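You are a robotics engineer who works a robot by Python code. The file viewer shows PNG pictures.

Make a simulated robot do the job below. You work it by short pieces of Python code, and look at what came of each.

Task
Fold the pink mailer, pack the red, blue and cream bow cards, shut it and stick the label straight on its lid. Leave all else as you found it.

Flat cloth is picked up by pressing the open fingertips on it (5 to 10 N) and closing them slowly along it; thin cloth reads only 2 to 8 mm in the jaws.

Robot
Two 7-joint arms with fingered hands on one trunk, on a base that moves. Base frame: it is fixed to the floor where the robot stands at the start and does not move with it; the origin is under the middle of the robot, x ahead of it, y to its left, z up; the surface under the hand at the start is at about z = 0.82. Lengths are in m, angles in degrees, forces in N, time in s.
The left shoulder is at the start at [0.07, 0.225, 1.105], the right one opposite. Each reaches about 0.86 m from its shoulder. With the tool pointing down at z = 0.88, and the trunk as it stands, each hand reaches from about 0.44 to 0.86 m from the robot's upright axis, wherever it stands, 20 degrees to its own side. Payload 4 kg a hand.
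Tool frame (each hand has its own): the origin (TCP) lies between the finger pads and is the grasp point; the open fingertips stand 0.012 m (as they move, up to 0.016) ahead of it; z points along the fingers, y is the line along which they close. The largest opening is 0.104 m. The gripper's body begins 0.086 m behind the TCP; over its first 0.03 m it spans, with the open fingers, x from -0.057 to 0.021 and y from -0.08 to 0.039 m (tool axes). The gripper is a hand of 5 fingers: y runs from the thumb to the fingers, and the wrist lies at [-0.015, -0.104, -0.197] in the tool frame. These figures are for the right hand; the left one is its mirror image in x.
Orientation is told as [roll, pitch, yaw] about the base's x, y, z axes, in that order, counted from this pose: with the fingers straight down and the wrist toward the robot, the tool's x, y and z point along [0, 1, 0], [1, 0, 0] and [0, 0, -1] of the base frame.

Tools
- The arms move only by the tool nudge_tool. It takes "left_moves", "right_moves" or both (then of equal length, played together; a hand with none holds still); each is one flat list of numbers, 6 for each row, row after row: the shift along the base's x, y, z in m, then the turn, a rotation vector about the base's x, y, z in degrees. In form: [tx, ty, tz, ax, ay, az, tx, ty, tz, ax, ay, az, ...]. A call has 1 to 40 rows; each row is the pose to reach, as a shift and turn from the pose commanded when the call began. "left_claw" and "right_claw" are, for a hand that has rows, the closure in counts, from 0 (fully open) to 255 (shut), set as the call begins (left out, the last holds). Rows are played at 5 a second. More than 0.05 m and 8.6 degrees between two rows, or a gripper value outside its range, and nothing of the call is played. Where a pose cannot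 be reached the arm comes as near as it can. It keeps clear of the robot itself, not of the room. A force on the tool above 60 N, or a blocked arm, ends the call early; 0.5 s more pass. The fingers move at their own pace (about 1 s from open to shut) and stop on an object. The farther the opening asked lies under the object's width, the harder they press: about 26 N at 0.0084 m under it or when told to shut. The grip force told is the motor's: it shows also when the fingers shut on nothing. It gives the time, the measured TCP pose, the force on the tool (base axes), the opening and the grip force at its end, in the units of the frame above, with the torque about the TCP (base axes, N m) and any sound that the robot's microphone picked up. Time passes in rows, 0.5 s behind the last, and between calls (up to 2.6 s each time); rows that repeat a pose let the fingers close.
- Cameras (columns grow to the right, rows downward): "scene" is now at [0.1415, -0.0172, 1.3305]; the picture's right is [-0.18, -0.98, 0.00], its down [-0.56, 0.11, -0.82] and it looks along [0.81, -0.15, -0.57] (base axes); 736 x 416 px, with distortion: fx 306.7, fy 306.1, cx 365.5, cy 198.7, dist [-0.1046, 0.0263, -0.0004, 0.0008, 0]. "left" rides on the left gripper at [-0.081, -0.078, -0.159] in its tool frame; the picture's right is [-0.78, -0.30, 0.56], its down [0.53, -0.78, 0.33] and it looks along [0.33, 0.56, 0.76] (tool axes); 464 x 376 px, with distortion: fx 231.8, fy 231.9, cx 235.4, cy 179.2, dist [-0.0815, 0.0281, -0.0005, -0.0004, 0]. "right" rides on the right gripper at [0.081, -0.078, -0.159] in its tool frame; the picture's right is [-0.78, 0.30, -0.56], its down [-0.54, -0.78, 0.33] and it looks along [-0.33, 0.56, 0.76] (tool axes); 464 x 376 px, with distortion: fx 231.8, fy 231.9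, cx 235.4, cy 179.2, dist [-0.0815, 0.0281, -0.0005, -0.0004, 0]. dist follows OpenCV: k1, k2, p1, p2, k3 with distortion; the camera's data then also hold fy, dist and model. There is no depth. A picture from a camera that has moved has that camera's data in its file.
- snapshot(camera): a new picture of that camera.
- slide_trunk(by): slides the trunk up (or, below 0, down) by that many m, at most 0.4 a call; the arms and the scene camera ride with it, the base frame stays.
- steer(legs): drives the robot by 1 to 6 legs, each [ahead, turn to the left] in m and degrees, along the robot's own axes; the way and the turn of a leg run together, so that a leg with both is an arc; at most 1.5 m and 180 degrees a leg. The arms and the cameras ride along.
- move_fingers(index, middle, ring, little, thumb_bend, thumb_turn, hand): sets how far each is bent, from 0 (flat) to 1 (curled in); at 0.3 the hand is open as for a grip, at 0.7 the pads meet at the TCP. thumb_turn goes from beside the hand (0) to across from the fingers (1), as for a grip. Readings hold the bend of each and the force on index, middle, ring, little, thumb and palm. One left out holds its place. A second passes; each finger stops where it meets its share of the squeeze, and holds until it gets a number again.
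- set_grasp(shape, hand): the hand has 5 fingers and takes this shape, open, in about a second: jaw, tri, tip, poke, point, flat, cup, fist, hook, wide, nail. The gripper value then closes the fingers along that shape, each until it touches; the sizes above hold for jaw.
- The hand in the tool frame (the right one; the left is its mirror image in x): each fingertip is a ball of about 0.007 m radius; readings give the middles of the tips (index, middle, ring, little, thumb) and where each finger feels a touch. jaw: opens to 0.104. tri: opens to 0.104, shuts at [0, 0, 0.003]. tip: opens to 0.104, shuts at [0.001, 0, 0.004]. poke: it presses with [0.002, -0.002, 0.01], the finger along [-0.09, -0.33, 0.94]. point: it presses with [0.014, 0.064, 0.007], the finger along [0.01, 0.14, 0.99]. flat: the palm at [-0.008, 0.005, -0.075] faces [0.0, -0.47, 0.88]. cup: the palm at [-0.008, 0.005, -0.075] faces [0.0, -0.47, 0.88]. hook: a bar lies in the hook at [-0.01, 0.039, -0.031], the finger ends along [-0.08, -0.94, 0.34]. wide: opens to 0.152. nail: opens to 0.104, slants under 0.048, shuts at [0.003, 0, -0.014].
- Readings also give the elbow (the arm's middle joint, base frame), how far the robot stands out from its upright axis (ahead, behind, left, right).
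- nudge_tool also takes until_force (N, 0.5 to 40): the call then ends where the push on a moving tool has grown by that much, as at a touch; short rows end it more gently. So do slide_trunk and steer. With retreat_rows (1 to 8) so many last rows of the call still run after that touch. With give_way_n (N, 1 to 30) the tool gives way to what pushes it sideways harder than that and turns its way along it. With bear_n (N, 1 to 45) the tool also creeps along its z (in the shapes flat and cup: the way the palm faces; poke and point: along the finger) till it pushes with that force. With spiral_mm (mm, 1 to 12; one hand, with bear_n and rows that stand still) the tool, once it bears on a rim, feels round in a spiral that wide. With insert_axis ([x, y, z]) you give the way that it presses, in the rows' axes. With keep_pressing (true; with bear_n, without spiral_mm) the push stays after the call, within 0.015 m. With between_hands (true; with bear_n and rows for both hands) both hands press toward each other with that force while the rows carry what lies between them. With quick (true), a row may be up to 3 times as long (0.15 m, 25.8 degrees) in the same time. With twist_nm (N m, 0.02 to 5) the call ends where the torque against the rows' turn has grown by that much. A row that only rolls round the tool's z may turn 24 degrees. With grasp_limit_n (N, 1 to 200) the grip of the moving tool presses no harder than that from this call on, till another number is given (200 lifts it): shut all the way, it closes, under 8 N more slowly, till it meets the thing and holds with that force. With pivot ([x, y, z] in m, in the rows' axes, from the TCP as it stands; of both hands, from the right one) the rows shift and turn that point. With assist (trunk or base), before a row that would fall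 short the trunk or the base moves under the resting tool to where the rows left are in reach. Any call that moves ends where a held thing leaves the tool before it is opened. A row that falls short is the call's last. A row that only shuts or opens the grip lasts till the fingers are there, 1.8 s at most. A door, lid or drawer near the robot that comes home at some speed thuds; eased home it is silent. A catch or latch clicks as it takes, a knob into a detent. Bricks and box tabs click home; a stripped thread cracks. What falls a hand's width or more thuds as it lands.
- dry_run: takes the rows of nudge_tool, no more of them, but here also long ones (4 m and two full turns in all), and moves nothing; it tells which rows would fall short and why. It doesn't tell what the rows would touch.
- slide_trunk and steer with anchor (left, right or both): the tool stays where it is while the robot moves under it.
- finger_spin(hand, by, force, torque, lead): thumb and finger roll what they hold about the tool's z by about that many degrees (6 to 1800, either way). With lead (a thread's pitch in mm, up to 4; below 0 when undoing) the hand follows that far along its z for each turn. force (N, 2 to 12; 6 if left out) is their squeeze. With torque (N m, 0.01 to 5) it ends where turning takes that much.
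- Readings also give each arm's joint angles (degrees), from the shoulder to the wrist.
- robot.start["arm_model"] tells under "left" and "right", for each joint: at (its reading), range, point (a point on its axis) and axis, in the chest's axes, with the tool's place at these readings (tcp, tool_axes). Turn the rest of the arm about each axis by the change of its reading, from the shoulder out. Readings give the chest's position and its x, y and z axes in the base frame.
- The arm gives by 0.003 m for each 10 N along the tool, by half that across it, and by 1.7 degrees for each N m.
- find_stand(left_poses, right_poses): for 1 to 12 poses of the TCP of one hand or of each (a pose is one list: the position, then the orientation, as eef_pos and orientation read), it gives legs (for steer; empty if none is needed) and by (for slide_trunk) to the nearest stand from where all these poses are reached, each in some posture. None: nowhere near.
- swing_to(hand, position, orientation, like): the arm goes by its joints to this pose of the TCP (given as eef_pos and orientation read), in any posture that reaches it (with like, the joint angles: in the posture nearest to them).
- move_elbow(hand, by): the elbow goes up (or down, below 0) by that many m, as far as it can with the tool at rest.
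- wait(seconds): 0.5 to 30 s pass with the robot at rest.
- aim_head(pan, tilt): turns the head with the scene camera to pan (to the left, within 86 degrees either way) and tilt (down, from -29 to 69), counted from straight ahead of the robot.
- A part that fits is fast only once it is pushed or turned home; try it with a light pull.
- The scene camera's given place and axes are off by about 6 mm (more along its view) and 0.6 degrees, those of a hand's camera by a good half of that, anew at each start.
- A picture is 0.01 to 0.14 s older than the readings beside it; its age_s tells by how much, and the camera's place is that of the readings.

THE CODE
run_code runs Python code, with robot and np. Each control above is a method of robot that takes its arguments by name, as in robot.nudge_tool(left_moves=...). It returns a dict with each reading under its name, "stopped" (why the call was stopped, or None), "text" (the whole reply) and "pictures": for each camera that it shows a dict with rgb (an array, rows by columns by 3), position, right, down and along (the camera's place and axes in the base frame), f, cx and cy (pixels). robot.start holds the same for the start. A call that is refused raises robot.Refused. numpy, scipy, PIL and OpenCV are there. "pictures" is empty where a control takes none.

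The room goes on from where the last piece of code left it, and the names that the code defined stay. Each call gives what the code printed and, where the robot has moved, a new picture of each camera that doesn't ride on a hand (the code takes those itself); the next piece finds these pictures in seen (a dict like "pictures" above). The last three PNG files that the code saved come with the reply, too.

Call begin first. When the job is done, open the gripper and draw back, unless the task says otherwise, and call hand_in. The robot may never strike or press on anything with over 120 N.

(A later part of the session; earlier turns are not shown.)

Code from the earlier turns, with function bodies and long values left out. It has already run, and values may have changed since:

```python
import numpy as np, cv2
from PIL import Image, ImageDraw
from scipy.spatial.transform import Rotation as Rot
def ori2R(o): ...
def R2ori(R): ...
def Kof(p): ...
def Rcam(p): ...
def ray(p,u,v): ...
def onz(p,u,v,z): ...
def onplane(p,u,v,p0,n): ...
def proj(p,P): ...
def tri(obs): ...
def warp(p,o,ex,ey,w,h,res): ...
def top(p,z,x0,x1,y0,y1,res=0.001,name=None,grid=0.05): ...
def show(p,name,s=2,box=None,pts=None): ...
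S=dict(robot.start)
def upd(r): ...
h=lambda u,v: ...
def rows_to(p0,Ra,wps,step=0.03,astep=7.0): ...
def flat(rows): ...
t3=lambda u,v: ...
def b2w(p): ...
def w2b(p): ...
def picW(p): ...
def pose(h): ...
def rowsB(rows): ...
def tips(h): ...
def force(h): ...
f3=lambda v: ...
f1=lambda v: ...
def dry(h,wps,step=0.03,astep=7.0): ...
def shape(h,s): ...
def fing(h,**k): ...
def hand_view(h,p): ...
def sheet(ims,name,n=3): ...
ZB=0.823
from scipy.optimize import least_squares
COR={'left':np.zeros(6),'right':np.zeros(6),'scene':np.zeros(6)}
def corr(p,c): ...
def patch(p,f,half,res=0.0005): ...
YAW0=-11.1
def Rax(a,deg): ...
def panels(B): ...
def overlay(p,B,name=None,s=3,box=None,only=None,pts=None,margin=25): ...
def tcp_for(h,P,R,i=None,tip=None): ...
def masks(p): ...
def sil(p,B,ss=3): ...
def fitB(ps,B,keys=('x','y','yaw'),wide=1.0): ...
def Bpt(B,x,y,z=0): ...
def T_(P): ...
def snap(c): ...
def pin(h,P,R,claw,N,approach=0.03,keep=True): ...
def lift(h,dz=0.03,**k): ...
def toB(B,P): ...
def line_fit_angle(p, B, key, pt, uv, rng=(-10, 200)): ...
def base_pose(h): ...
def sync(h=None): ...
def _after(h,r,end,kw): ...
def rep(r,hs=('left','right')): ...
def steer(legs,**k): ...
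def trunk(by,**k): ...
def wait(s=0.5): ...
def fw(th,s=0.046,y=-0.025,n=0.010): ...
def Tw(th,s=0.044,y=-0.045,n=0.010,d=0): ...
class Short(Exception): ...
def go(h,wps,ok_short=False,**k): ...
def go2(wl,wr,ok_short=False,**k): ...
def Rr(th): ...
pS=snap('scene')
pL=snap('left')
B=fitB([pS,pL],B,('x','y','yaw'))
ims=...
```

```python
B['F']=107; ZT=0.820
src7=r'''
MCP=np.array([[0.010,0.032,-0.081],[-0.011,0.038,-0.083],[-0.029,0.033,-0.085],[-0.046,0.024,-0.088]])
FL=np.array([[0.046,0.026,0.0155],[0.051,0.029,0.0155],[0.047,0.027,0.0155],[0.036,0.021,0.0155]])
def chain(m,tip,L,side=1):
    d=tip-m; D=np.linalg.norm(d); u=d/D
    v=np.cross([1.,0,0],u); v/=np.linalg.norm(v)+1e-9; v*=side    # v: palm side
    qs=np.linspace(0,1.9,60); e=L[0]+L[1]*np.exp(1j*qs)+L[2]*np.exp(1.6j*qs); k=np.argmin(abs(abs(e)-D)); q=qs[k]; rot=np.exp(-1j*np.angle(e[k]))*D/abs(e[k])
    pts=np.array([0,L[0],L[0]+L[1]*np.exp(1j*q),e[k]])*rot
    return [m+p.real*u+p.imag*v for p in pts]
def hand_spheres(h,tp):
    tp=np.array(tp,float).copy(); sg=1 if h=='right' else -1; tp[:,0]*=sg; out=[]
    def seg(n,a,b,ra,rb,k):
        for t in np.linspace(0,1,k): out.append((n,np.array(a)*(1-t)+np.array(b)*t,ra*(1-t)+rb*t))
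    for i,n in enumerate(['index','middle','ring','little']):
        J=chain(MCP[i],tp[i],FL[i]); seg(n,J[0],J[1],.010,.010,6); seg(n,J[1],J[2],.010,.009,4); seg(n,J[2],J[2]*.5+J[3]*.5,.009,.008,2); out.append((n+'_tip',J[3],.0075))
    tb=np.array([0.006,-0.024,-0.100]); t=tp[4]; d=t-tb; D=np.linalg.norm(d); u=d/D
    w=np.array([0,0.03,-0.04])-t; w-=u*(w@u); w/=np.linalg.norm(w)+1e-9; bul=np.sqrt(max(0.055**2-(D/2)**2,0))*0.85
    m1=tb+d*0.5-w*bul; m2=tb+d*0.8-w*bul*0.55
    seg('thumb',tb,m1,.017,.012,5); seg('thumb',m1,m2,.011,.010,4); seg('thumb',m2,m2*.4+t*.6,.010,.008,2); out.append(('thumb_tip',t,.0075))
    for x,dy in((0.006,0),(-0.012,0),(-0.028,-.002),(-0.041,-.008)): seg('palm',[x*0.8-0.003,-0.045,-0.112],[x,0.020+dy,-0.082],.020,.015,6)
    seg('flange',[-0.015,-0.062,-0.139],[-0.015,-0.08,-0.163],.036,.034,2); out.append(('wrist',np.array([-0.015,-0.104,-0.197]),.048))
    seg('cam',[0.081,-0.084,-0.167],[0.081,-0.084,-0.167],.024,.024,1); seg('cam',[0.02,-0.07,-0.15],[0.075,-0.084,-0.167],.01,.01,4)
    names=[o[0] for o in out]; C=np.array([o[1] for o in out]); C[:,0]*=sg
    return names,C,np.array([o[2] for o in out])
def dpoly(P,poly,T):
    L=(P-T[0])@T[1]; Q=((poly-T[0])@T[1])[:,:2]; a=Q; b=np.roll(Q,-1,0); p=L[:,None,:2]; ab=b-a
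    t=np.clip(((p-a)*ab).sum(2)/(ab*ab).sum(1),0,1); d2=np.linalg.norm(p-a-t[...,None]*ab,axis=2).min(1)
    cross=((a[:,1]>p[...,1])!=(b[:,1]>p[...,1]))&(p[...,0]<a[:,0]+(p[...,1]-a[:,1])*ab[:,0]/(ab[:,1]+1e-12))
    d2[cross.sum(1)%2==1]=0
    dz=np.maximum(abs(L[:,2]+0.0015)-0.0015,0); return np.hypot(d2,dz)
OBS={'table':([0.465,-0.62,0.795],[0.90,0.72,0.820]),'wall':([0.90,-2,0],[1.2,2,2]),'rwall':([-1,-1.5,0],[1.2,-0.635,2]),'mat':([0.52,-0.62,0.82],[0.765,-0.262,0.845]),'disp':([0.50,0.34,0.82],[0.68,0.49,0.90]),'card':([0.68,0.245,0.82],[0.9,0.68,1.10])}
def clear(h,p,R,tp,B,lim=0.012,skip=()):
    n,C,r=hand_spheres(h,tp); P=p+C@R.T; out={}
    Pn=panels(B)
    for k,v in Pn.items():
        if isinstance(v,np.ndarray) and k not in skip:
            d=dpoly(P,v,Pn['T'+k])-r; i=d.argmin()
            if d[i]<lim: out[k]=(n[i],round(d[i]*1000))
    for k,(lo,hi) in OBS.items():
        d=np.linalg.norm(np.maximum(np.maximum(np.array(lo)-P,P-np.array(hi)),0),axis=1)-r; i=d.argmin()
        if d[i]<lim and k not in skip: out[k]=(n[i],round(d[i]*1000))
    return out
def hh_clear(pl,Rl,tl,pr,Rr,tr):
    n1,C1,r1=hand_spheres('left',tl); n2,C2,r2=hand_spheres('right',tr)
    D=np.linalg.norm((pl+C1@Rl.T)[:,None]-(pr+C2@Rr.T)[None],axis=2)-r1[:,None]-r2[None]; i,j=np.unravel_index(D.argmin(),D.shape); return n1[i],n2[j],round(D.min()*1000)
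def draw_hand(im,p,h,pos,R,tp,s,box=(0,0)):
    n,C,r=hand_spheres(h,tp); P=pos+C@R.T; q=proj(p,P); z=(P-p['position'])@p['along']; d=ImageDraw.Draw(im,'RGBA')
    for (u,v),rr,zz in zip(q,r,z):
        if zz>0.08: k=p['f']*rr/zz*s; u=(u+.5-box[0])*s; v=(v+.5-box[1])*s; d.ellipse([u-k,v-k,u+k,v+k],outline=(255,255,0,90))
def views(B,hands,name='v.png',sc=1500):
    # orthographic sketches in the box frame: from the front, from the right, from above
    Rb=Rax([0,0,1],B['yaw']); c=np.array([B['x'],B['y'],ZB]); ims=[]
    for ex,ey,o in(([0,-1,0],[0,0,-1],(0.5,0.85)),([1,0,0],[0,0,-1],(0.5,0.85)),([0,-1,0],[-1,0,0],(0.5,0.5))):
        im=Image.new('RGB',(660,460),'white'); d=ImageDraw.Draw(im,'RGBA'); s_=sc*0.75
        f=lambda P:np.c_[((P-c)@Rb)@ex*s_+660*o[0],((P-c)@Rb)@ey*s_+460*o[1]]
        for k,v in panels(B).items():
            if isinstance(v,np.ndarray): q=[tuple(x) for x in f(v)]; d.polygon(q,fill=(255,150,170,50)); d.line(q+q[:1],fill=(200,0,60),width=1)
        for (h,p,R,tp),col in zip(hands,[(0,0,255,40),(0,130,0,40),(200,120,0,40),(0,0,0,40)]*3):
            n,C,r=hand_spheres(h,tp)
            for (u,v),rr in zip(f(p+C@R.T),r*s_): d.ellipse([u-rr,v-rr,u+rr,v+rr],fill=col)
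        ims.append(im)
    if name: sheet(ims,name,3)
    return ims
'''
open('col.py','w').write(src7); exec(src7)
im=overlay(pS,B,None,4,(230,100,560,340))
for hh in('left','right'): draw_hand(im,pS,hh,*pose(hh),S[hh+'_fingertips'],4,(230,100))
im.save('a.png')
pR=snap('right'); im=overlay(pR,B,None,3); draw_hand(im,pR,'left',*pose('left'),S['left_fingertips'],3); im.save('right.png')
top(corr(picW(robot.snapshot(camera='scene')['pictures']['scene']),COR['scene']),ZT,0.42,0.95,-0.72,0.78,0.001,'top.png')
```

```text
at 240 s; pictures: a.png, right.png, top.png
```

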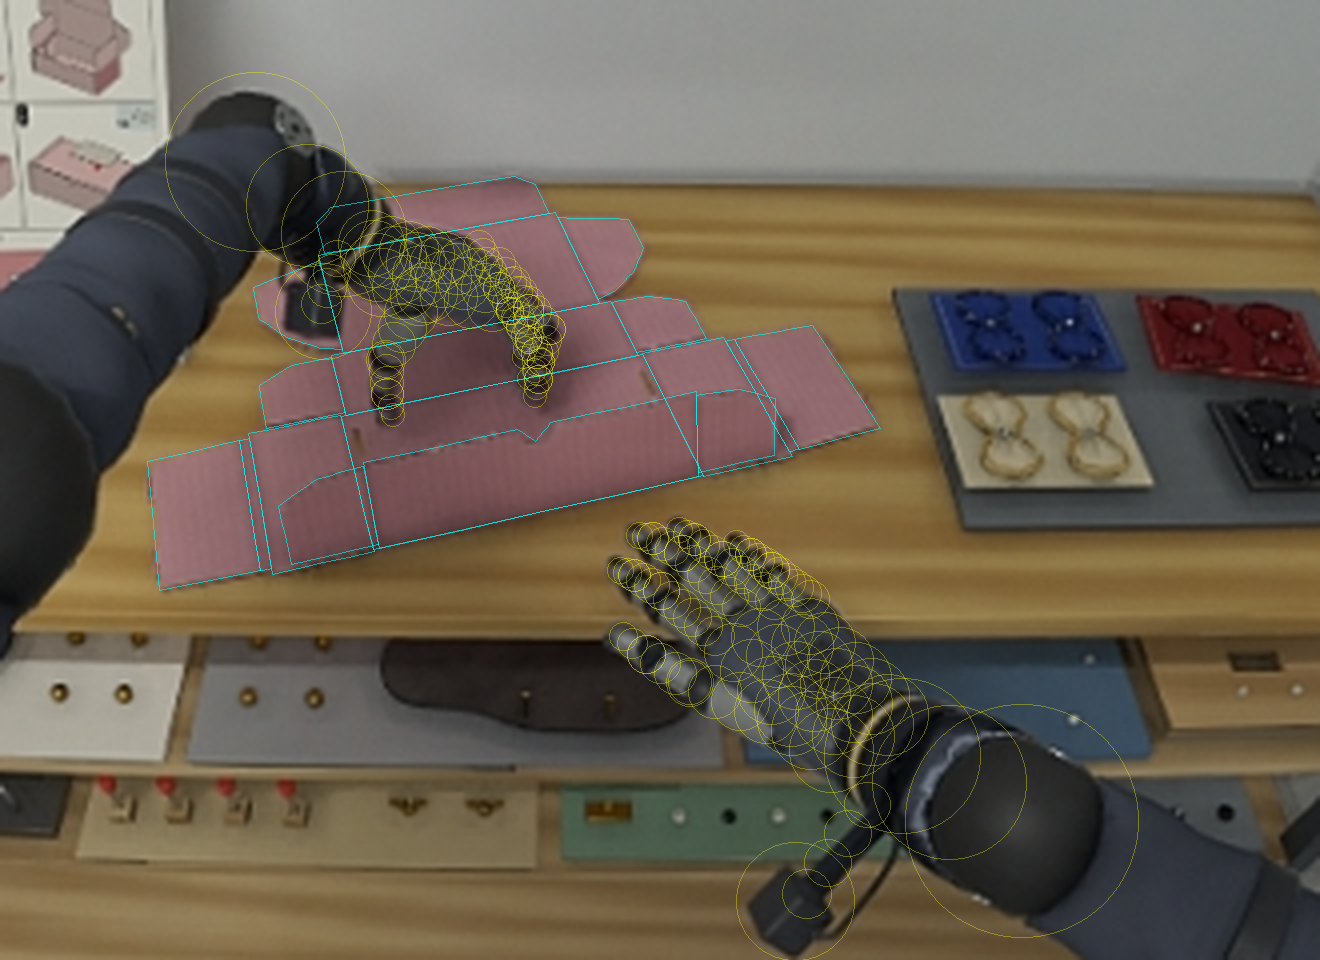

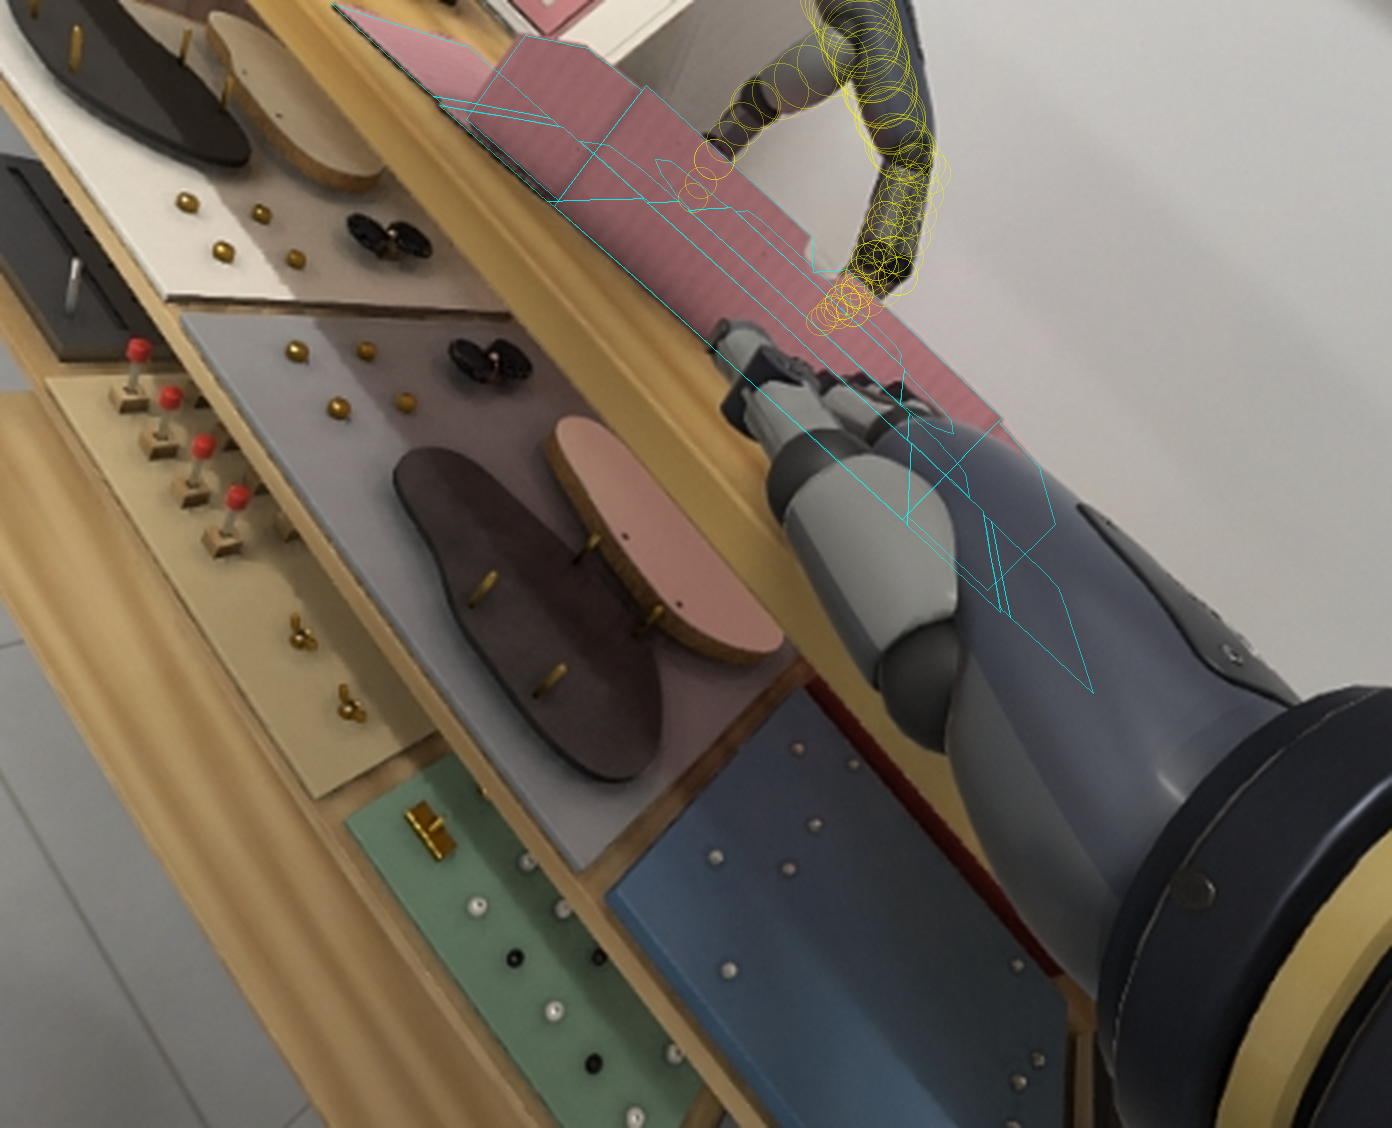

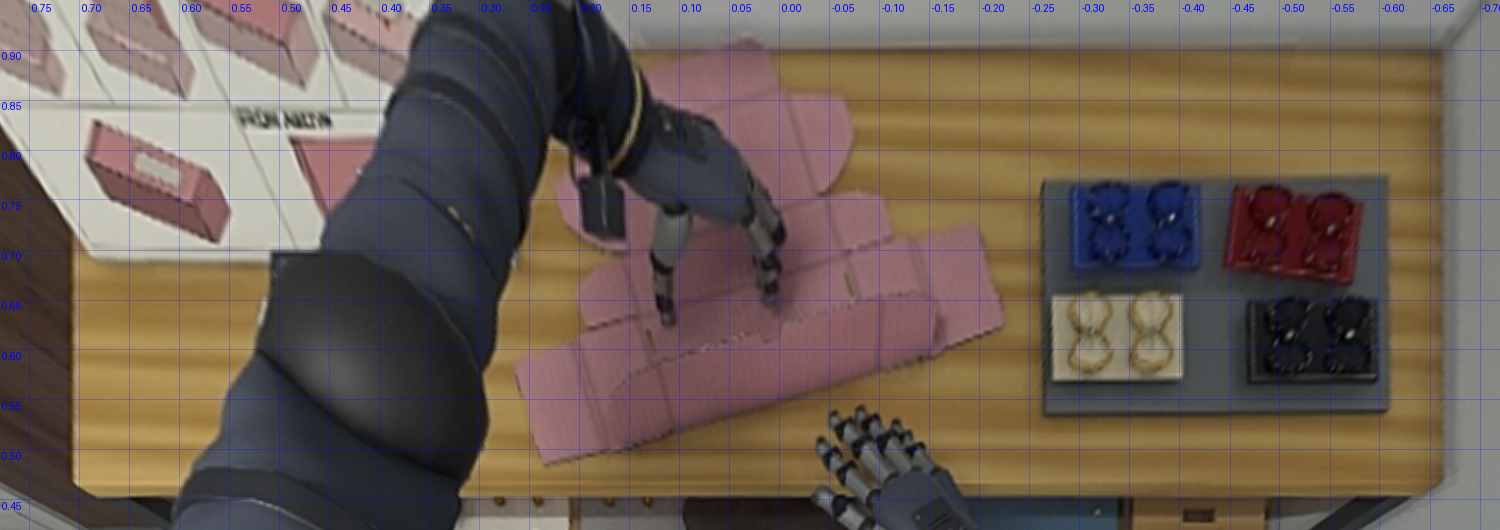

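```python
src8=r'''
AM=robot.start['arm_model']
def fk(h,q):
    m=AM[h]; R=np.eye(3); t=np.zeros(3); pts=[];axs=[]
    for i in range(7):
        a=np.array(m['axis'][i]); a=a/np.linalg.norm(a); c=np.array(m['point'][i])
        pts.append(R@c+t); axs.append(R@a)
        Ri=Rot.from_rotvec(a*np.radians(q[i]-m['at'][i])).as_matrix(); t=t+R@(c-Ri@c); R=R@Ri
    return R@np.array(m['tcp'])+t, R@np.array(m['tool_axes']).T, np.array(pts), np.array(axs)
def chest():
    return b2w(S['chest position']), Rax([0,0,1],S['robot x, y, heading'][2]-YAW0)
def ik(h,p,R,q0=None,ch=None,it=80):
    c,Rc=chest() if ch is None else ch; p=Rc.T@(np.array(p)-c); R=Rc.T@R
    q=np.array(S[h+'_joint angles'] if q0 is None else q0,float); lo,hi=np.array(AM[h]['range']).T; mid=(lo+hi)/2
    for k in range(it):
        pp,RR,pts,axs=fk(h,q); e=np.r_[p-pp,0.3*Rot.from_matrix(R@RR.T).as_rotvec()]
        J=np.vstack([np.cross(axs,pp-pts).T,0.3*axs.T]); Ji=J.T@np.linalg.inv(J@J.T+1e-4*np.eye(6))
        u=(q-mid)/((hi-lo)/2); g=-0.15*u**5*(k<it-15)
        dq=Ji@e+(np.eye(7)-Ji@J)@g; dq*=min(1,0.25/(abs(dq).max()+1e-9)); q=np.clip(q+np.degrees(dq),lo,hi)
    pp,RR,pts,axs=fk(h,q)
    return q,np.linalg.norm(p-pp)+0.1*np.linalg.norm(Rot.from_matrix(R@RR.T).as_rotvec()),Rc@pts[3]+c
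def Rb_(B): return Rax([0,0,1],B['yaw'])
def frame(y,z):
    z=np.array(z,float); z/=np.linalg.norm(z); y=np.array(y,float); y-=z*(y@z); y/=np.linalg.norm(y); return np.array([np.cross(y,z),y,z]).T
def onpanel(B,k,u,v,n):
    T=panels(B)['T'+k]; return T[0]+T[1]@np.array([u,v,n])
def jaw_tips(h,op):
    a=(op+0.014)/2; t=np.array([[0.006,a,0.004],[-0.011,a,0.004],[-0.027,a+.001,0],[-0.043,a+.002,-0.014],[0,-a,0.003]]); 
    if h=='left': t[:,0]*=-1
    return t
'''
open('ik.py','w').write(src8); exec(src8)
for hh in('left','right'):
    c,Rc=chest(); pp,RR_,_,_=fk(hh,S[hh+'_joint angles']); print(f3(Rc@pp+c-pose(hh)[0]))
Bp=dict(x=0.555,y=0.01,yaw=0,F=107)
tj=jaw_tips('right',0.104)
ch=(np.array([0.0,0,1.18]),np.eye(3))
def Rclamp(phi,dip=15,yaw=0):
    # tool z along +y of the box; tool y from straight down (phi=0) to the back (phi=90)
    return Rax([0,0,1],yaw)@Rax([1,0,0],-dip)@frame([np.sin(np.radians(phi)),0,-np.cos(np.radians(phi))],[0,1,0])
q=None
for K,phi in [(20,30),(30,40),(45,50),(60,60),(85,75),(105,80),(122,80)]:
    b=dict(Bp,K=K,L=10); R=Rclamp(phi); 
    P=onpanel(b,'L',0.04,-0.092,-0.0105); p=P-R@tj[1]
    q,e,el=ik('right',p,R,q,ch); print(K,phi,f1(q),round(e,4),f3(el),clear('right',p,R,tj,b))
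views(b,[('right',p,R,tj)])
```

```text
[0.0008 0.0031 -0.0005]
[0.0007 0.0002 -0.0014]
20 30 [54.4 21.5 -40.6 60.1 76.8 -66.8 87.7] 0.0 [0.3322 -0.3338 1.0109] {'K': ('little_tip', 7), 'L': ('index', -4), 'EKr': ('little', 6), 'Wr': ('middle', -10)}
30 40 [50.3 26.4 -41.3 70.7 76.9 -60.3 85.0] 0.0 [0.3115 -0.3599 0.9993] {'K': ('little_tip', 9), 'L': ('index', -4), 'EKr': ('little', 7), 'Wr': ('middle', -10)}
45 50 [45.3 30.9 -39.7 81.6 75.5 -54.7 82.1] 0.0 [0.2867 -0.3833 0.9872] {'K': ('little_tip', 10), 'L': ('index', -3), 'EKr': ('little_tip', 8), 'Wr': ('middle', -10)}
60 60 [39.1 34.4 -37.0 90.9 74.0 -48.9 77.1] 0.0 [0.2581 -0.4015 0.9735] {'K': ('little_tip', 11), 'L': ('index', -2), 'EKr': ('little_tip', 9), 'Wr': ('middle', -10)}
85 75 [27.8 39.3 -33.0 102.3 74.8 -38.2 64.8] 0.0 [0.2071 -0.4254 0.9559] {'K': ('little_tip', 12), 'L': ('ring_tip', -3), 'EKr': ('little_tip', 10), 'Wr': ('index', -10)}
105 80 [20.2 42.1 -30.8 108.9 74.6 -33.2 60.3] 0.0 [0.1729 -0.4387 0.9499] {'L': ('ring_tip', -5), 'Wr': ('ring', -10)}
122 80 [14.7 44.0 -29.8 113.3 72.2 -30.9 61.6] 0.0 [0.1487 -0.4472 0.9484] {'L': ('ring_tip', -4), 'Wr': ('ring', -10)}
at 240 s; pictures: v.png
```

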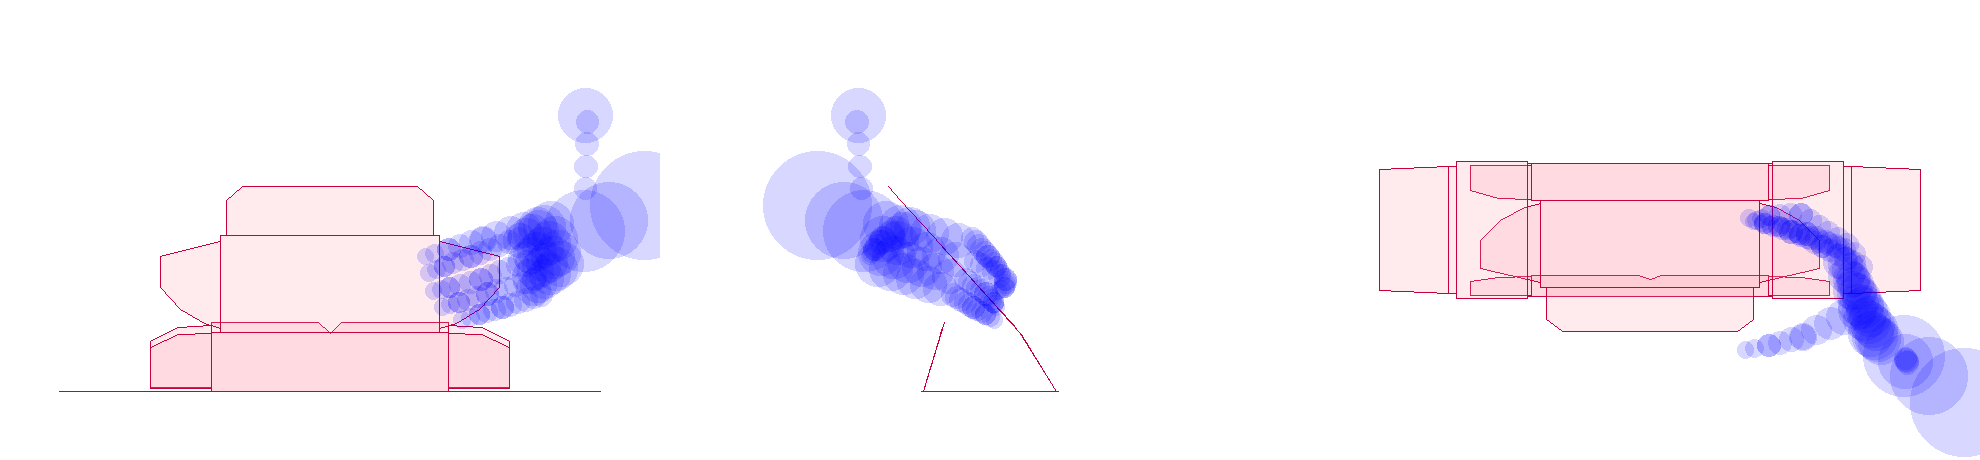

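```python
src9=r'''
def all_dists(P,r,B,skip=()):
    Pn=panels(B); ds={k:dpoly(P,v,Pn['T'+k])-r for k,v in Pn.items() if isinstance(v,np.ndarray) and k not in skip}
    for k,(lo,hi) in OBS.items():
        if k in skip: continue
        q=np.maximum(np.array(lo)-P,P-np.array(hi)); ds[k]=np.linalg.norm(np.maximum(q,0),axis=1)+np.minimum(q.max(1),0)-r
    return ds
def opt_pose(h,tp,B,i,P,Rnom,contact,margin=0.006,w=0.004,R0_=None,side=None,skip=(),other=None):
    # tip i at P; orientation near Rnom, all but the tips clear. side=(panels,sign): keep finger spheres on that side
    n,C,r=hand_spheres(h,tp); tp=np.array(tp); istip=np.array([x.endswith('_tip') for x in n]); Pn=panels(B)
    near=np.min(np.linalg.norm(C[:,None]-tp[None,:4],axis=2),axis=1) if i<4 else np.linalg.norm(C-tp[4],axis=1)
    mg=np.clip((near-0.004)*0.25,0,margin)
    isf=np.array([x.split('_')[0] in (('index','middle','ring','little') if i<4 else ('thumb',)) for x in n])
    if other is not None: n2,C2,r2=hand_spheres(other[0],other[3]); P2=other[1]+C2@other[2].T
    def res(x):
        R=Rot.from_rotvec(x).as_matrix()@Rnom; X=P+(C-tp[i])@R.T; out=[x*w*3]
        for k,d in all_dists(X,r,B,skip).items():
            if side is not None and k in side[0]:
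                T=Pn['T'+k]; L=(X-T[0])@T[1]; ins=(d+r)<=abs(L[:,2]+0.0015)+0.004
                sd=(L[:,2]+0.0015)*side[1]-0.0015-r; d=np.where(ins&isf,sd,d)
            out.append(np.maximum((mg if k in contact else (margin if k not in OBS else np.clip(near*0.25+0.002,0,0.02)))-d,0))
        if other is not None: out.append(np.maximum(0.02-(np.linalg.norm(X[:,None]-P2[None],axis=2)-r[:,None]-r2[None]).min(1),0))
        return np.concatenate(out)
    x0=np.zeros(3) if R0_ is None else Rot.from_matrix(R0_@Rnom.T).as_rotvec()
    s=least_squares(res,x0,diff_step=None,x_scale=0.1,max_nfev=30); R=Rot.from_rotvec(s.x).as_matrix()@Rnom
    return P-R@tp[i],R,np.degrees(np.linalg.norm(s.x))
'''
open('opt.py','w').write(src9); exec(src9)
tk=np.array([[0.006,0.026,0.004],[-0.011,0.026,0.004],[-0.027,0.027,0],[-0.044,0.034,-0.012],[0,-0.06,0.002]])
q=None;R=None;HK=[]
for K,phi in [(15,30),(30,40),(45,50),(60,60),(85,75),(105,85),(122,95)]:
    b=dict(Bp,K=K,L=min(10,K/3))
    P=onpanel(b,'L',0.04,-0.088,-0.0105)
    p,R,dev=opt_pose('right',tk,b,1,P,Rclamp(phi),('L','Wr'),side=(('L','Wr','K','EKr'),-1))
    q,e,el=ik('right',p,R,q,ch); print(K,round(dev),f1(R2ori(R)),f1(q),round(e,4),clear('right',p,R,tk,b)); HK.append((b,p,R))
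sheet(views(HK[0][0],[('right',*HK[0][1:],tk)],None)+views(HK[-1][0],[('right',*HK[-1][1:],tk)],None),'v.png',3)
```

```text
15 18 [51.2 66.3 -19.1] [74.5 2.3 -41.5 2.0 82.8 -79.7 51.6] 0.0311 {'L': ('middle_tip', 0), 'Wr': ('index', -6), 'table': ('middle', 1)}
30 13 [84.8 49.0 2.0] [170.0 -23.0 -36.9 2.0 85.6 -100.6 -172.0] 1.0011 {'K': ('little_tip', 12), 'L': ('index_tip', 0), 'EKr': ('little', 11), 'Wr': ('ring_tip', 2)}
45 13 [83.7 35.2 2.4] [170.0 -23.0 -24.8 2.0 96.6 -104.3 -172.0] 1.0197 {'K': ('little_tip', 12), 'L': ('index_tip', 0), 'EKr': ('little', 11), 'Wr': ('ring_tip', 2)}
60 13 [80.4 24.6 4.8] [170.0 -23.0 -33.6 2.0 86.8 -113.3 -172.0] 0.9625 {'K': ('little_tip', 11), 'L': ('middle_tip', 0), 'Wr': ('ring_tip', 1)}
85 15 [73.1 5.7 7.8] [170.0 -23.0 -31.1 2.0 88.5 -96.2 -172.0] 1.0235 {'K': ('little_tip', 12), 'L': ('ring_tip', 0), 'Wr': ('ring_tip', 0)}
105 19 [69.1 -9.7 9.4] [170.0 -23.0 -22.8 2.0 95.9 -112.4 -172.0] 1.0202 {'K': ('little_tip', 11), 'L': ('ring_tip', -1), 'EKr': ('little_tip', 12), 'Wr': ('ring_tip', -1)}
122 22 [64.4 -22.3 12.9] [170.0 -23.0 -35.2 2.0 82.6 -105.6 -172.0] 1.0306 {'K': ('little_tip', 11), 'L': ('ring_tip', -2), 'EKr': ('little_tip', 11), 'Wr': ('ring_tip', -2)}
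at 240 s; pictures: v.png
```

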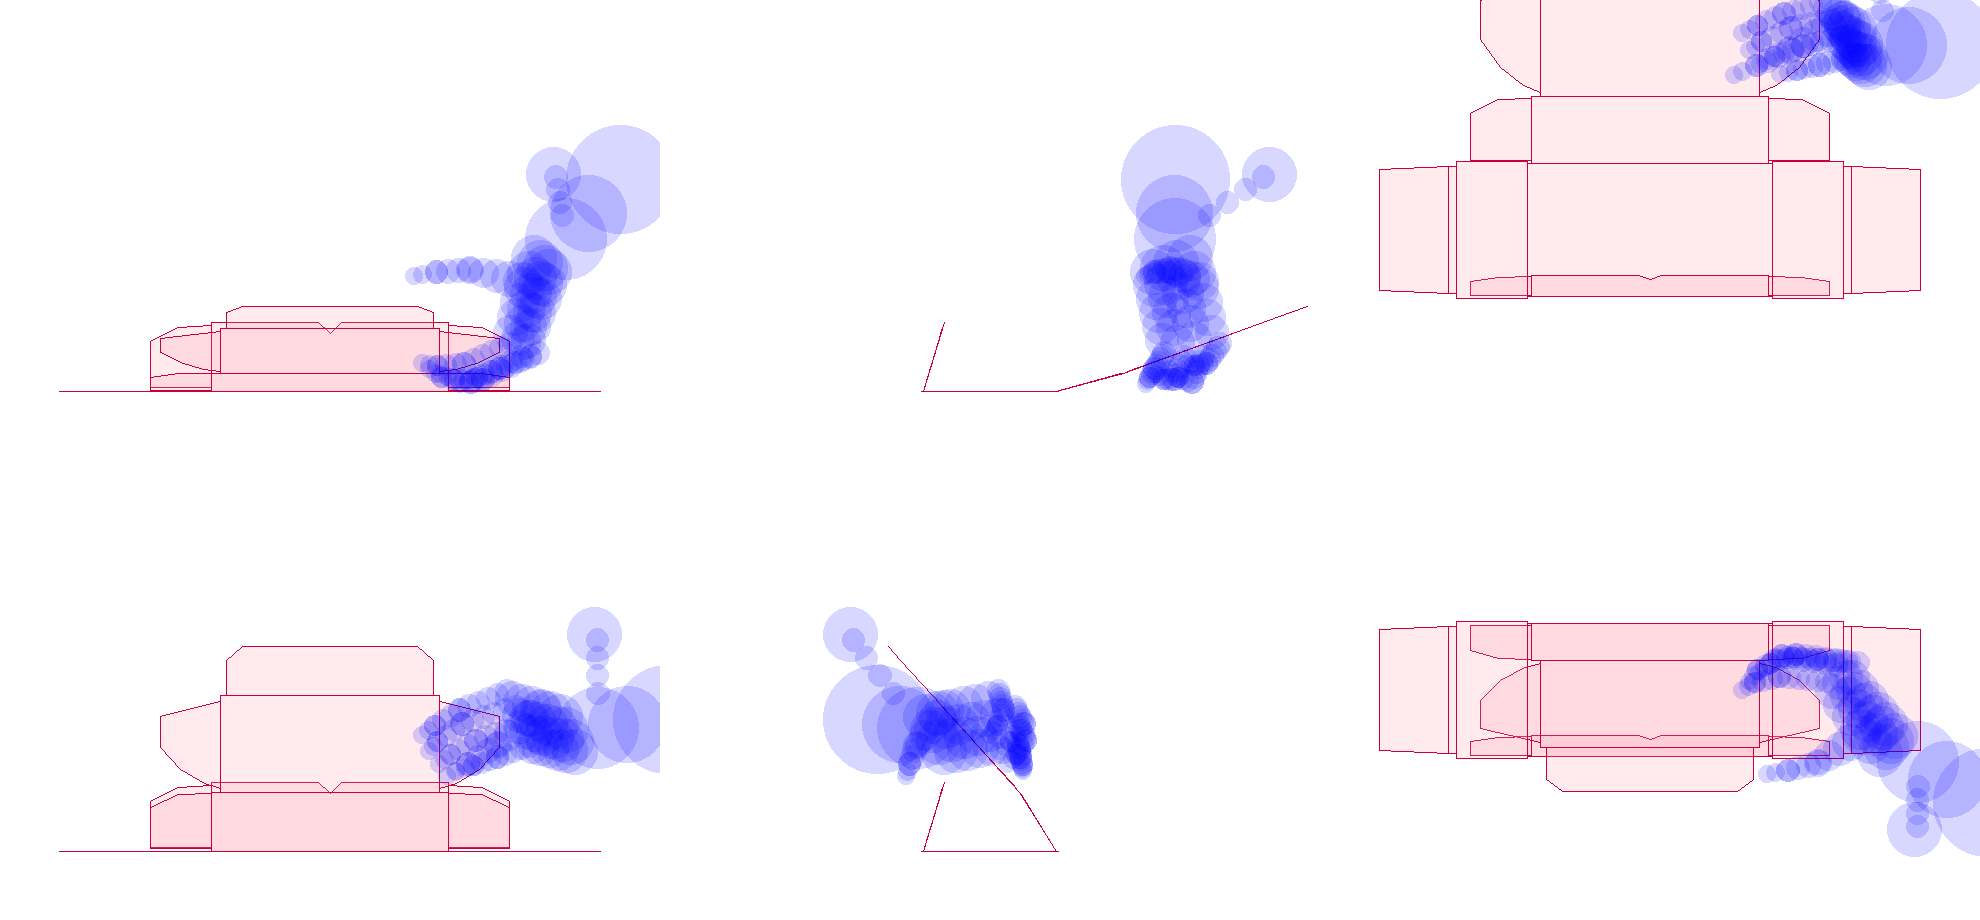

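```python
src=open('ik.py').read().replace("lo,hi=np.array(AM[h]['range']).T;","lo,hi=np.array(AM[h]['range']).T; lo=lo.copy(); lo[3]=12;"); open('ik.py','w').write(src); exec(src)
sync()
pl,Rl=pose('left'); pr,Rr_=pose('right')
go2([(pl+[-0.01,0,0.09],Rl),([0.50,0.10,0.96],ori2R([0,0,-70]))],[(pr+[0,0,0.09],Rr_),([0.42,-0.17,0.95],ori2R([0,-15,25]))],quiet=True)
shape('right','jaw')
steer([[0.10,0]]); trunk(-0.02)
pS=snap('scene'); B=fitB(pS,B)
RL=ori2R([0,0,-90+B['yaw']])
Pp=Bpt(B,0.005,0.06,0.0145); print(clear('left',Pp,RL,jaw_tips('left',0.05),B))
pin('left',Pp,RL,130,20,approach=0.09)
tr_=jaw_tips('right',0.104)
def Rf(th): return ori2R([0,0,B['yaw']+10])
for th in (107,80,56):
    b=dict(B,F=th); P=onpanel(b,'F',-0.04,-0.055,0.009); R=Rf(th); print(th,clear('right',P-R@tr_[1],R,tr_,b),hh_clear(*pose('left'),S['left_fingertips'],P-R@tr_[1],R,tr_))
overlay(snap('scene'),B,'a.png',4,'auto')
```

```text
robot [0.0256 -0.0001] 1.0 None
chest z 1.1989 None
fit {'x': 0.6037, 'y': 0.021, 'yaw': 16.7488} cost 3649
{'base': ('index_tip', 3), 'table': ('index_tip', 6)}
t=251.3 stop=None
 l p=[0.5934 0.0779 0.8347] o=[0.3 0.0 -72.9] F=[-0.1 2.8 19.4] Fm=[-0.5 1.7 16.7] open=0.0518 ff=[5.1, 1.3, 0.0, 0.1, 13.1, 0.0]
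   touch [[-0.0099, 0.0346, 0.012], [0.0072, 0.0324, 0.0119], None, None, [-0.0043, -0.038, 0.0129]]
107 {'F': ('index', -9), 'EFr': ('little', 12)} ('index', 'index_tip', 50)
80 {'F': ('index', -6)} ('index', 'index_tip', 61)
56 {'F': ('index_tip', -1)} ('index', 'index_tip', 75)
at 251 s; pictures: scene, a.png
```

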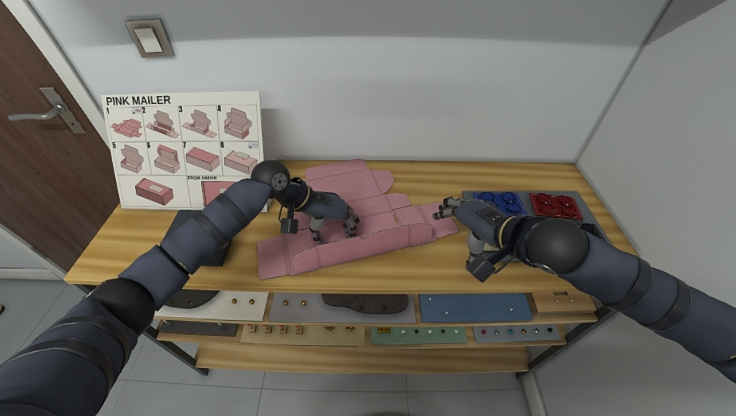

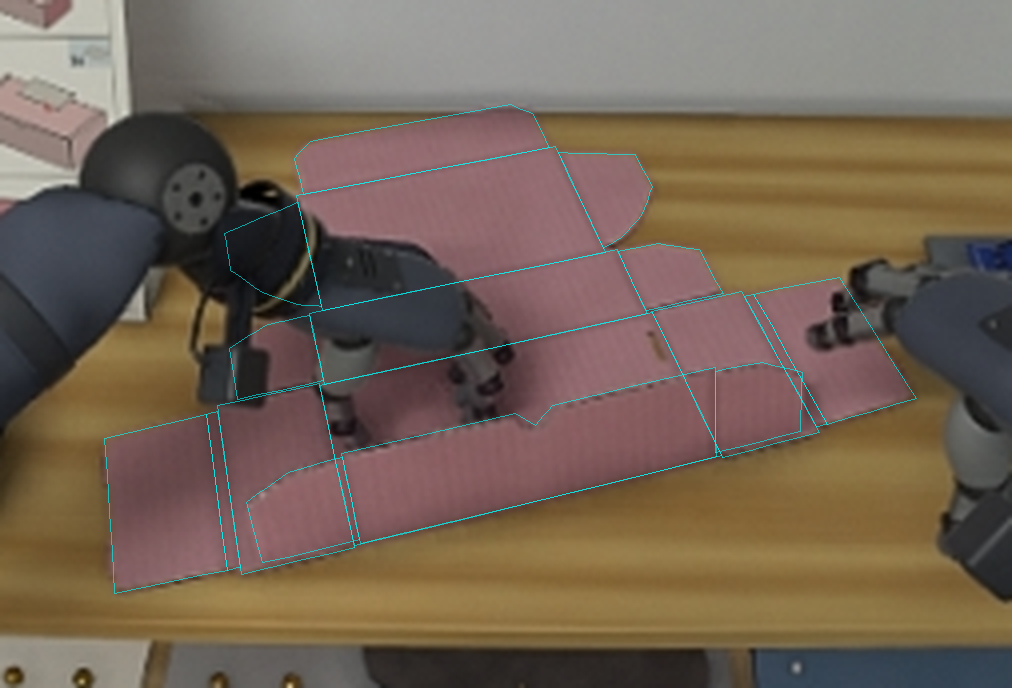

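```python
fing('right',index=0.55,middle=0.55,ring=0.55,little=0.55,thumb_bend=0.3); wait(1); tk=np.array(S['right_fingertips']); print(tk)
R=ori2R([0,3,B['yaw']])
def TF(th,n=0.0075,s=0.048,dz=0):
    b=dict(B,F=th); P=onpanel(b,'F',-s,-0.06,n)+[0,0,dz]; return (P-R@tk[1],R)
for th in(107,80,60): print(clear('right',*TF(th),tk,dict(B,F=th)),hh_clear(*pose('left'),S['left_fingertips'],*TF(th),tk))
go('right',[TF(107,0.022,dz=0.05),TF(107,0.022)],quiet=True)
go('right',[TF(t) for t in(107,95,85,75,68,62)],step=0.005,hold=5); print(toB(B,tips('right')))
ims=[]; B['F']=62; pS=snap('scene'); pL=snap('left'); ims+=[overlay(pS,B,None,3,(230,150,460,310)),overlay(pL,B,None,1.5).crop((0,0,690,480))]
go('right',[TF(t) for t in(75,90,105)]+[TF(107,0.02),TF(107,0.02,dz=0.05)],step=0.008,hold=2)
B['F']=93; pS=snap('scene'); pL=snap('left'); ims+=[overlay(pS,B,None,3,(230,150,460,310)),overlay(pL,B,None,1.5).crop((0,0,690,480))]
sheet(ims,'a.png',2)
```

```text
[[ 0.0063  0.0265  0.0042]
 [-0.0107  0.0274  0.0036]
 [-0.0276  0.0266 -0.0005]
 [-0.0433  0.0284 -0.0119]
 [-0.0002 -0.0594  0.0014]]
{'F': ('little_tip', -3), 'EFr': ('little_tip', 7)} ('index', 'index', 46)
{'F': ('index_tip', -1), 'EFr': ('little_tip', 10)} ('index', 'index', 58)
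{'F': ('index_tip', -1)} ('index', 'index', 69)
t=262.7 stop=None
 r p=[0.5210 -0.0567 0.8751] o=[0.1 2.9 16.6] F=[1.3 -0.0 0.8] Fm=[1.2 0.9 1.0] open=0.0716 ff=[1.0, 0.0, 0.0, 0.0, 0.0, 0.0]
   touch [[0.0062, 0.022, 0.0064], None, None, None, None]
[[-0.07536832 -0.04432099  0.04657565]
 [-0.07097919 -0.0618373   0.04912401]
 [-0.07512172 -0.07822989  0.05120548]
 [-0.07278949 -0.09395587  0.06247243]
 [-0.16103383 -0.05060339  0.05370667]]
t=266.4 stop=None
 r p=[0.5660 -0.0414 0.9192] o=[0.1 2.9 16.6] F=[0.0 0.4 1.2] Fm=[-0.2 -0.0 0.3] open=0.0712 ff=[0.0, 0.0, 0.1, 0.1, 0.0, 0.0]
at 266 s; pictures: scene, a.png
```

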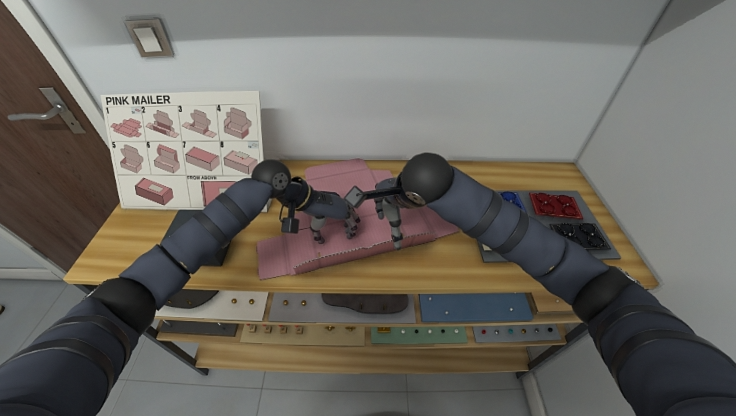

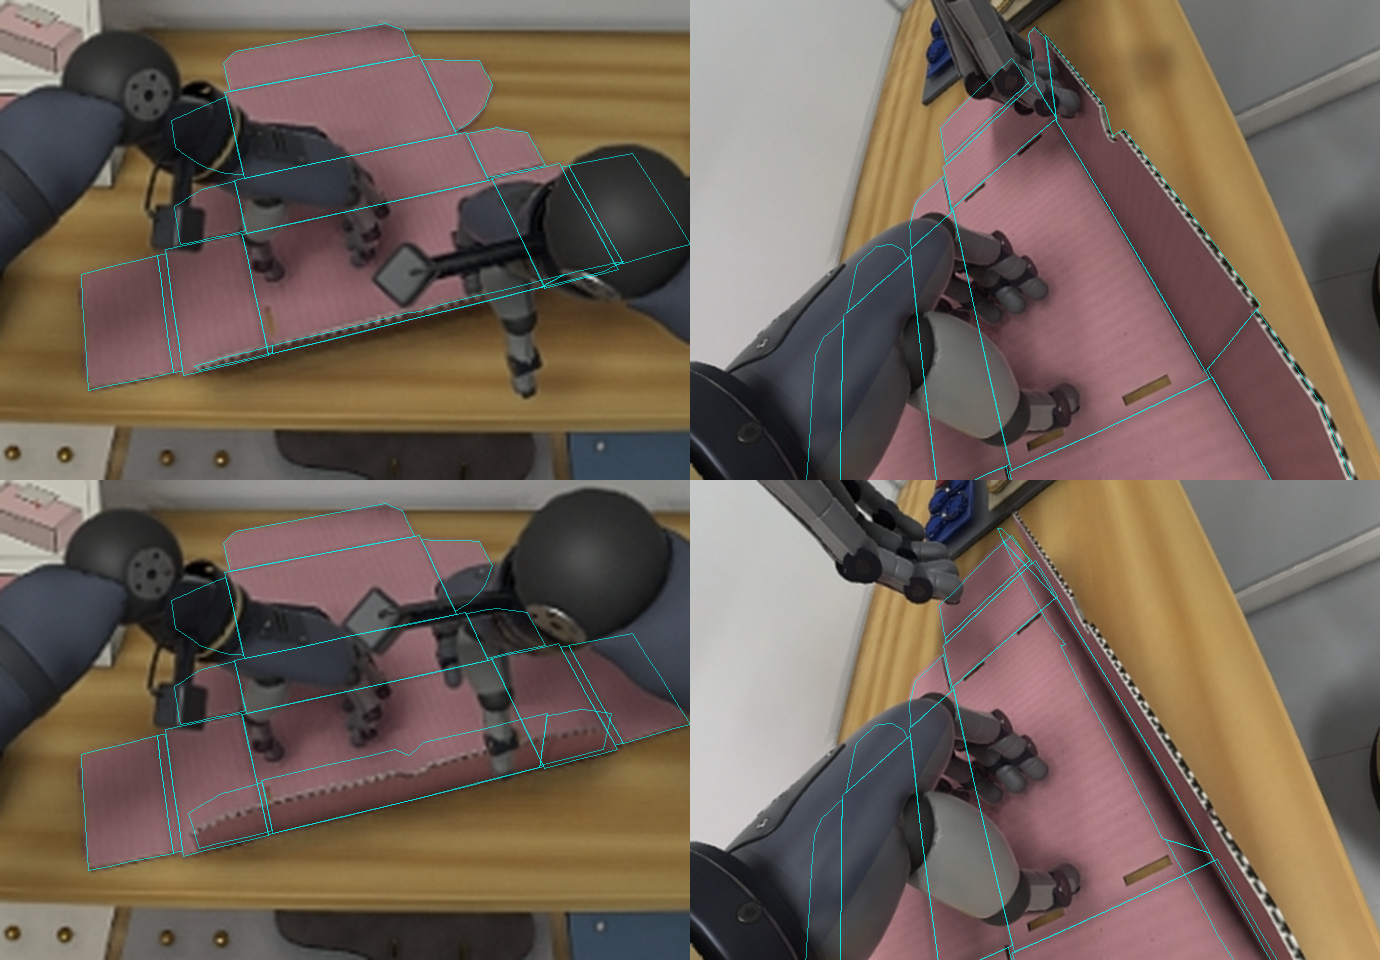

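```python
B['F']=79
lift('left',0.09); sync('left')
go('right',[([0.55,-0.22,0.97],ori2R([0,0,20]))],quiet=True)
R=ori2R([0,-3,B['yaw']])
Pg=onpanel(B,'F',-0.038,0.008,-0.0015)
go('left',[(Pg+[0,0.02,0.10],ori2R([0,-3,-20])),(Pg+[0,0,0.06],R),(Pg,R)],claw=150,quiet=True)
r=go('left',[(Pg,R)],claw=255,hold=6,grasp_limit_n=12); print(r['left_grasp_force'],toB(B,tips('left')))
rel=toB(B,Pg)
Bt=dict(B,x=0.560,y=0.012,yaw=0)
Pg2=Bpt(Bt,*rel)+[0,0,0.004]
go('left',[(Pg+[-0.01,0,0.004],R),(Pg2,ori2R([0,-3,0]))],step=0.008,astep=2.5,hold=2)
pS=snap('scene'); B=fitB(pS,Bt,wide=3); overlay(pS,B,'a.png',4,'auto'); overlay(snap('left'),B,'left.png',2)
```

```text
t=277.4 stop=None
 l p=[0.5362 0.0083 0.8605] o=[-0.1 -3.0 16.7] F=[0.5 -0.2 0.6] Fm=[0.0 -0.0 0.1] open=0.0 ff=[7.5, 1.6, 2.1, 0.0, 10.9, 0.0]
   touch [[-0.0067, -0.0014, 0.005], [0.0113, -0.0025, 0.0036], [0.0269, -0.0041, 0.0013], None, [-0.0001, -0.0047, 0.0027]]
12.1 [[-6.52101558e-02 -7.10874707e-05  3.40694369e-02]
 [-6.46152170e-02  1.76290833e-02  3.44694397e-02]
 [-6.63963814e-02  3.45338972e-02  3.62484061e-02]
 [-6.84649510e-02  5.05585046e-02  4.92292758e-02]
 [-7.84230356e-02  5.94138309e-03  3.40671842e-02]]
t=280.0 stop=None
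 l p=[0.4920 0.0207 0.8662] o=[-0.0 -3.0 0.2] F=[0.4 -0.3 -0.6] Fm=[-0.1 0.2 -0.5] open=0.0 ff=[8.3, 1.2, 1.1, 0.0, 10.5, 0.0]
   touch [[-0.0073, -0.0006, 0.0044], [0.0102, -0.0034, 0.004], [0.0274, -0.0052, 0.0009], None, [0.0006, -0.004, 0.0016]]
fit {'x': 0.5518, 'y': 0.0223, 'yaw': 8.5001} cost 4031
at 280 s; pictures: scene, a.png, left.png
```

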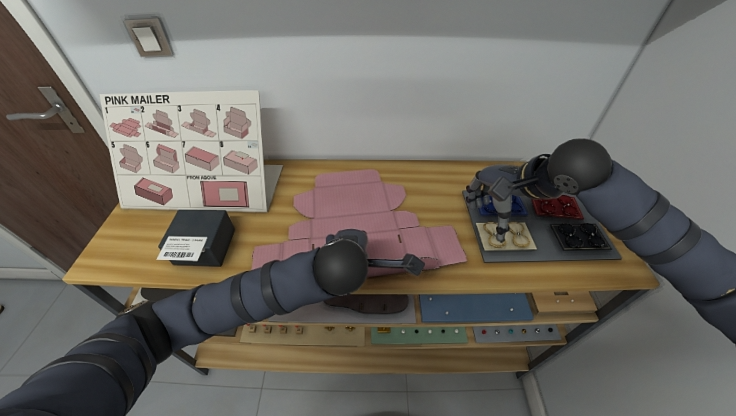

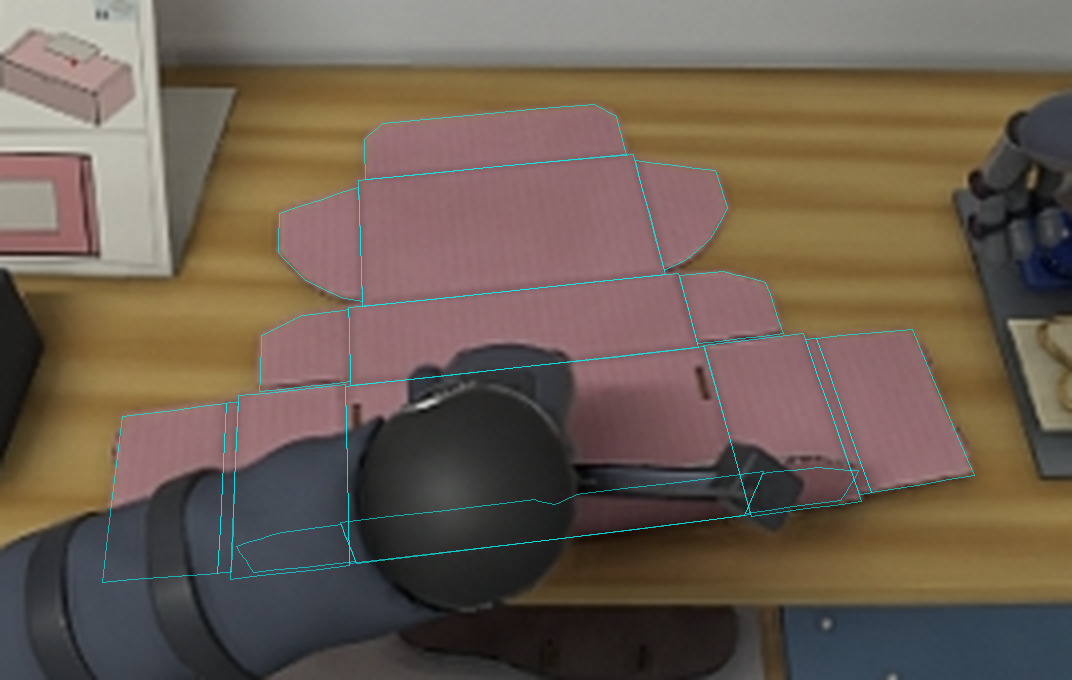

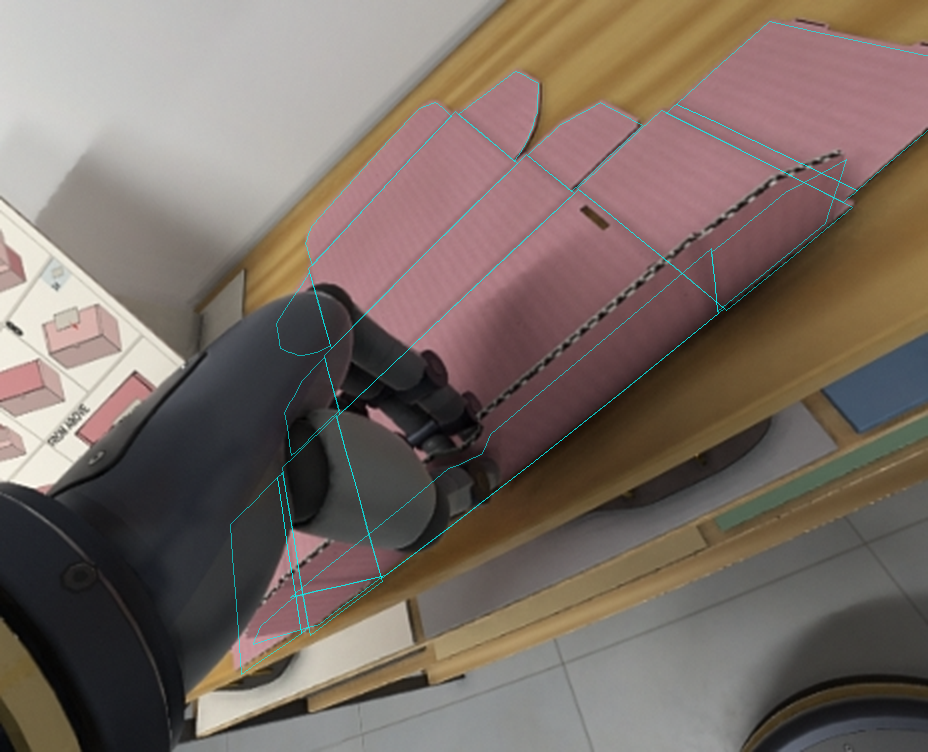

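```python
p,R=base_pose('left')
go('left',[(p+[0.003,0.018,0.002],ori2R([0,-3,-9]))],step=0.004,astep=2,quiet=True)
go('left',[(p+[0.03,0.018,0.11],ori2R([0,10,-6]))],step=0.008,astep=2,hold=2)
pS=snap('scene'); pL=snap('left'); pR=snap('right')
Bl=dict(B,x=0.565,y=0.035,yaw=2,pitch=18,z=ZB+0.09,K=0,L=0,T=0,F=80)
Bl=fitB([pS,pR],Bl,('x','y','z','yaw','pitch','roll','K'),wide=2)
overlay(pS,Bl,'a.png',4,'auto'); overlay(pR,Bl,'right.png',2)
```

```text
t=284.6 stop=None
 l p=[0.5225 0.0391 0.9764] o=[-0.3 10.0 -6.2] F=[0.2 0.0 -0.6] Fm=[-0.2 -0.5 -0.8] open=0.0 ff=[7.6, 1.2, 1.7, 0.1, 10.3, 0.0]
   touch [[-0.0041, -0.0018, 0.0037], [0.0104, -0.0021, 0.0036], [0.0271, -0.0041, 0.0004], None, [0.0007, -0.0033, 0.0026]]
fit {'x': 0.5671, 'y': 0.0339, 'z': 0.9163, 'yaw': 1.6708, 'pitch': 18.8332, 'roll': 2.0454, 'K': 0.6894} cost 3721
at 285 s; pictures: scene, a.png, right.png
```

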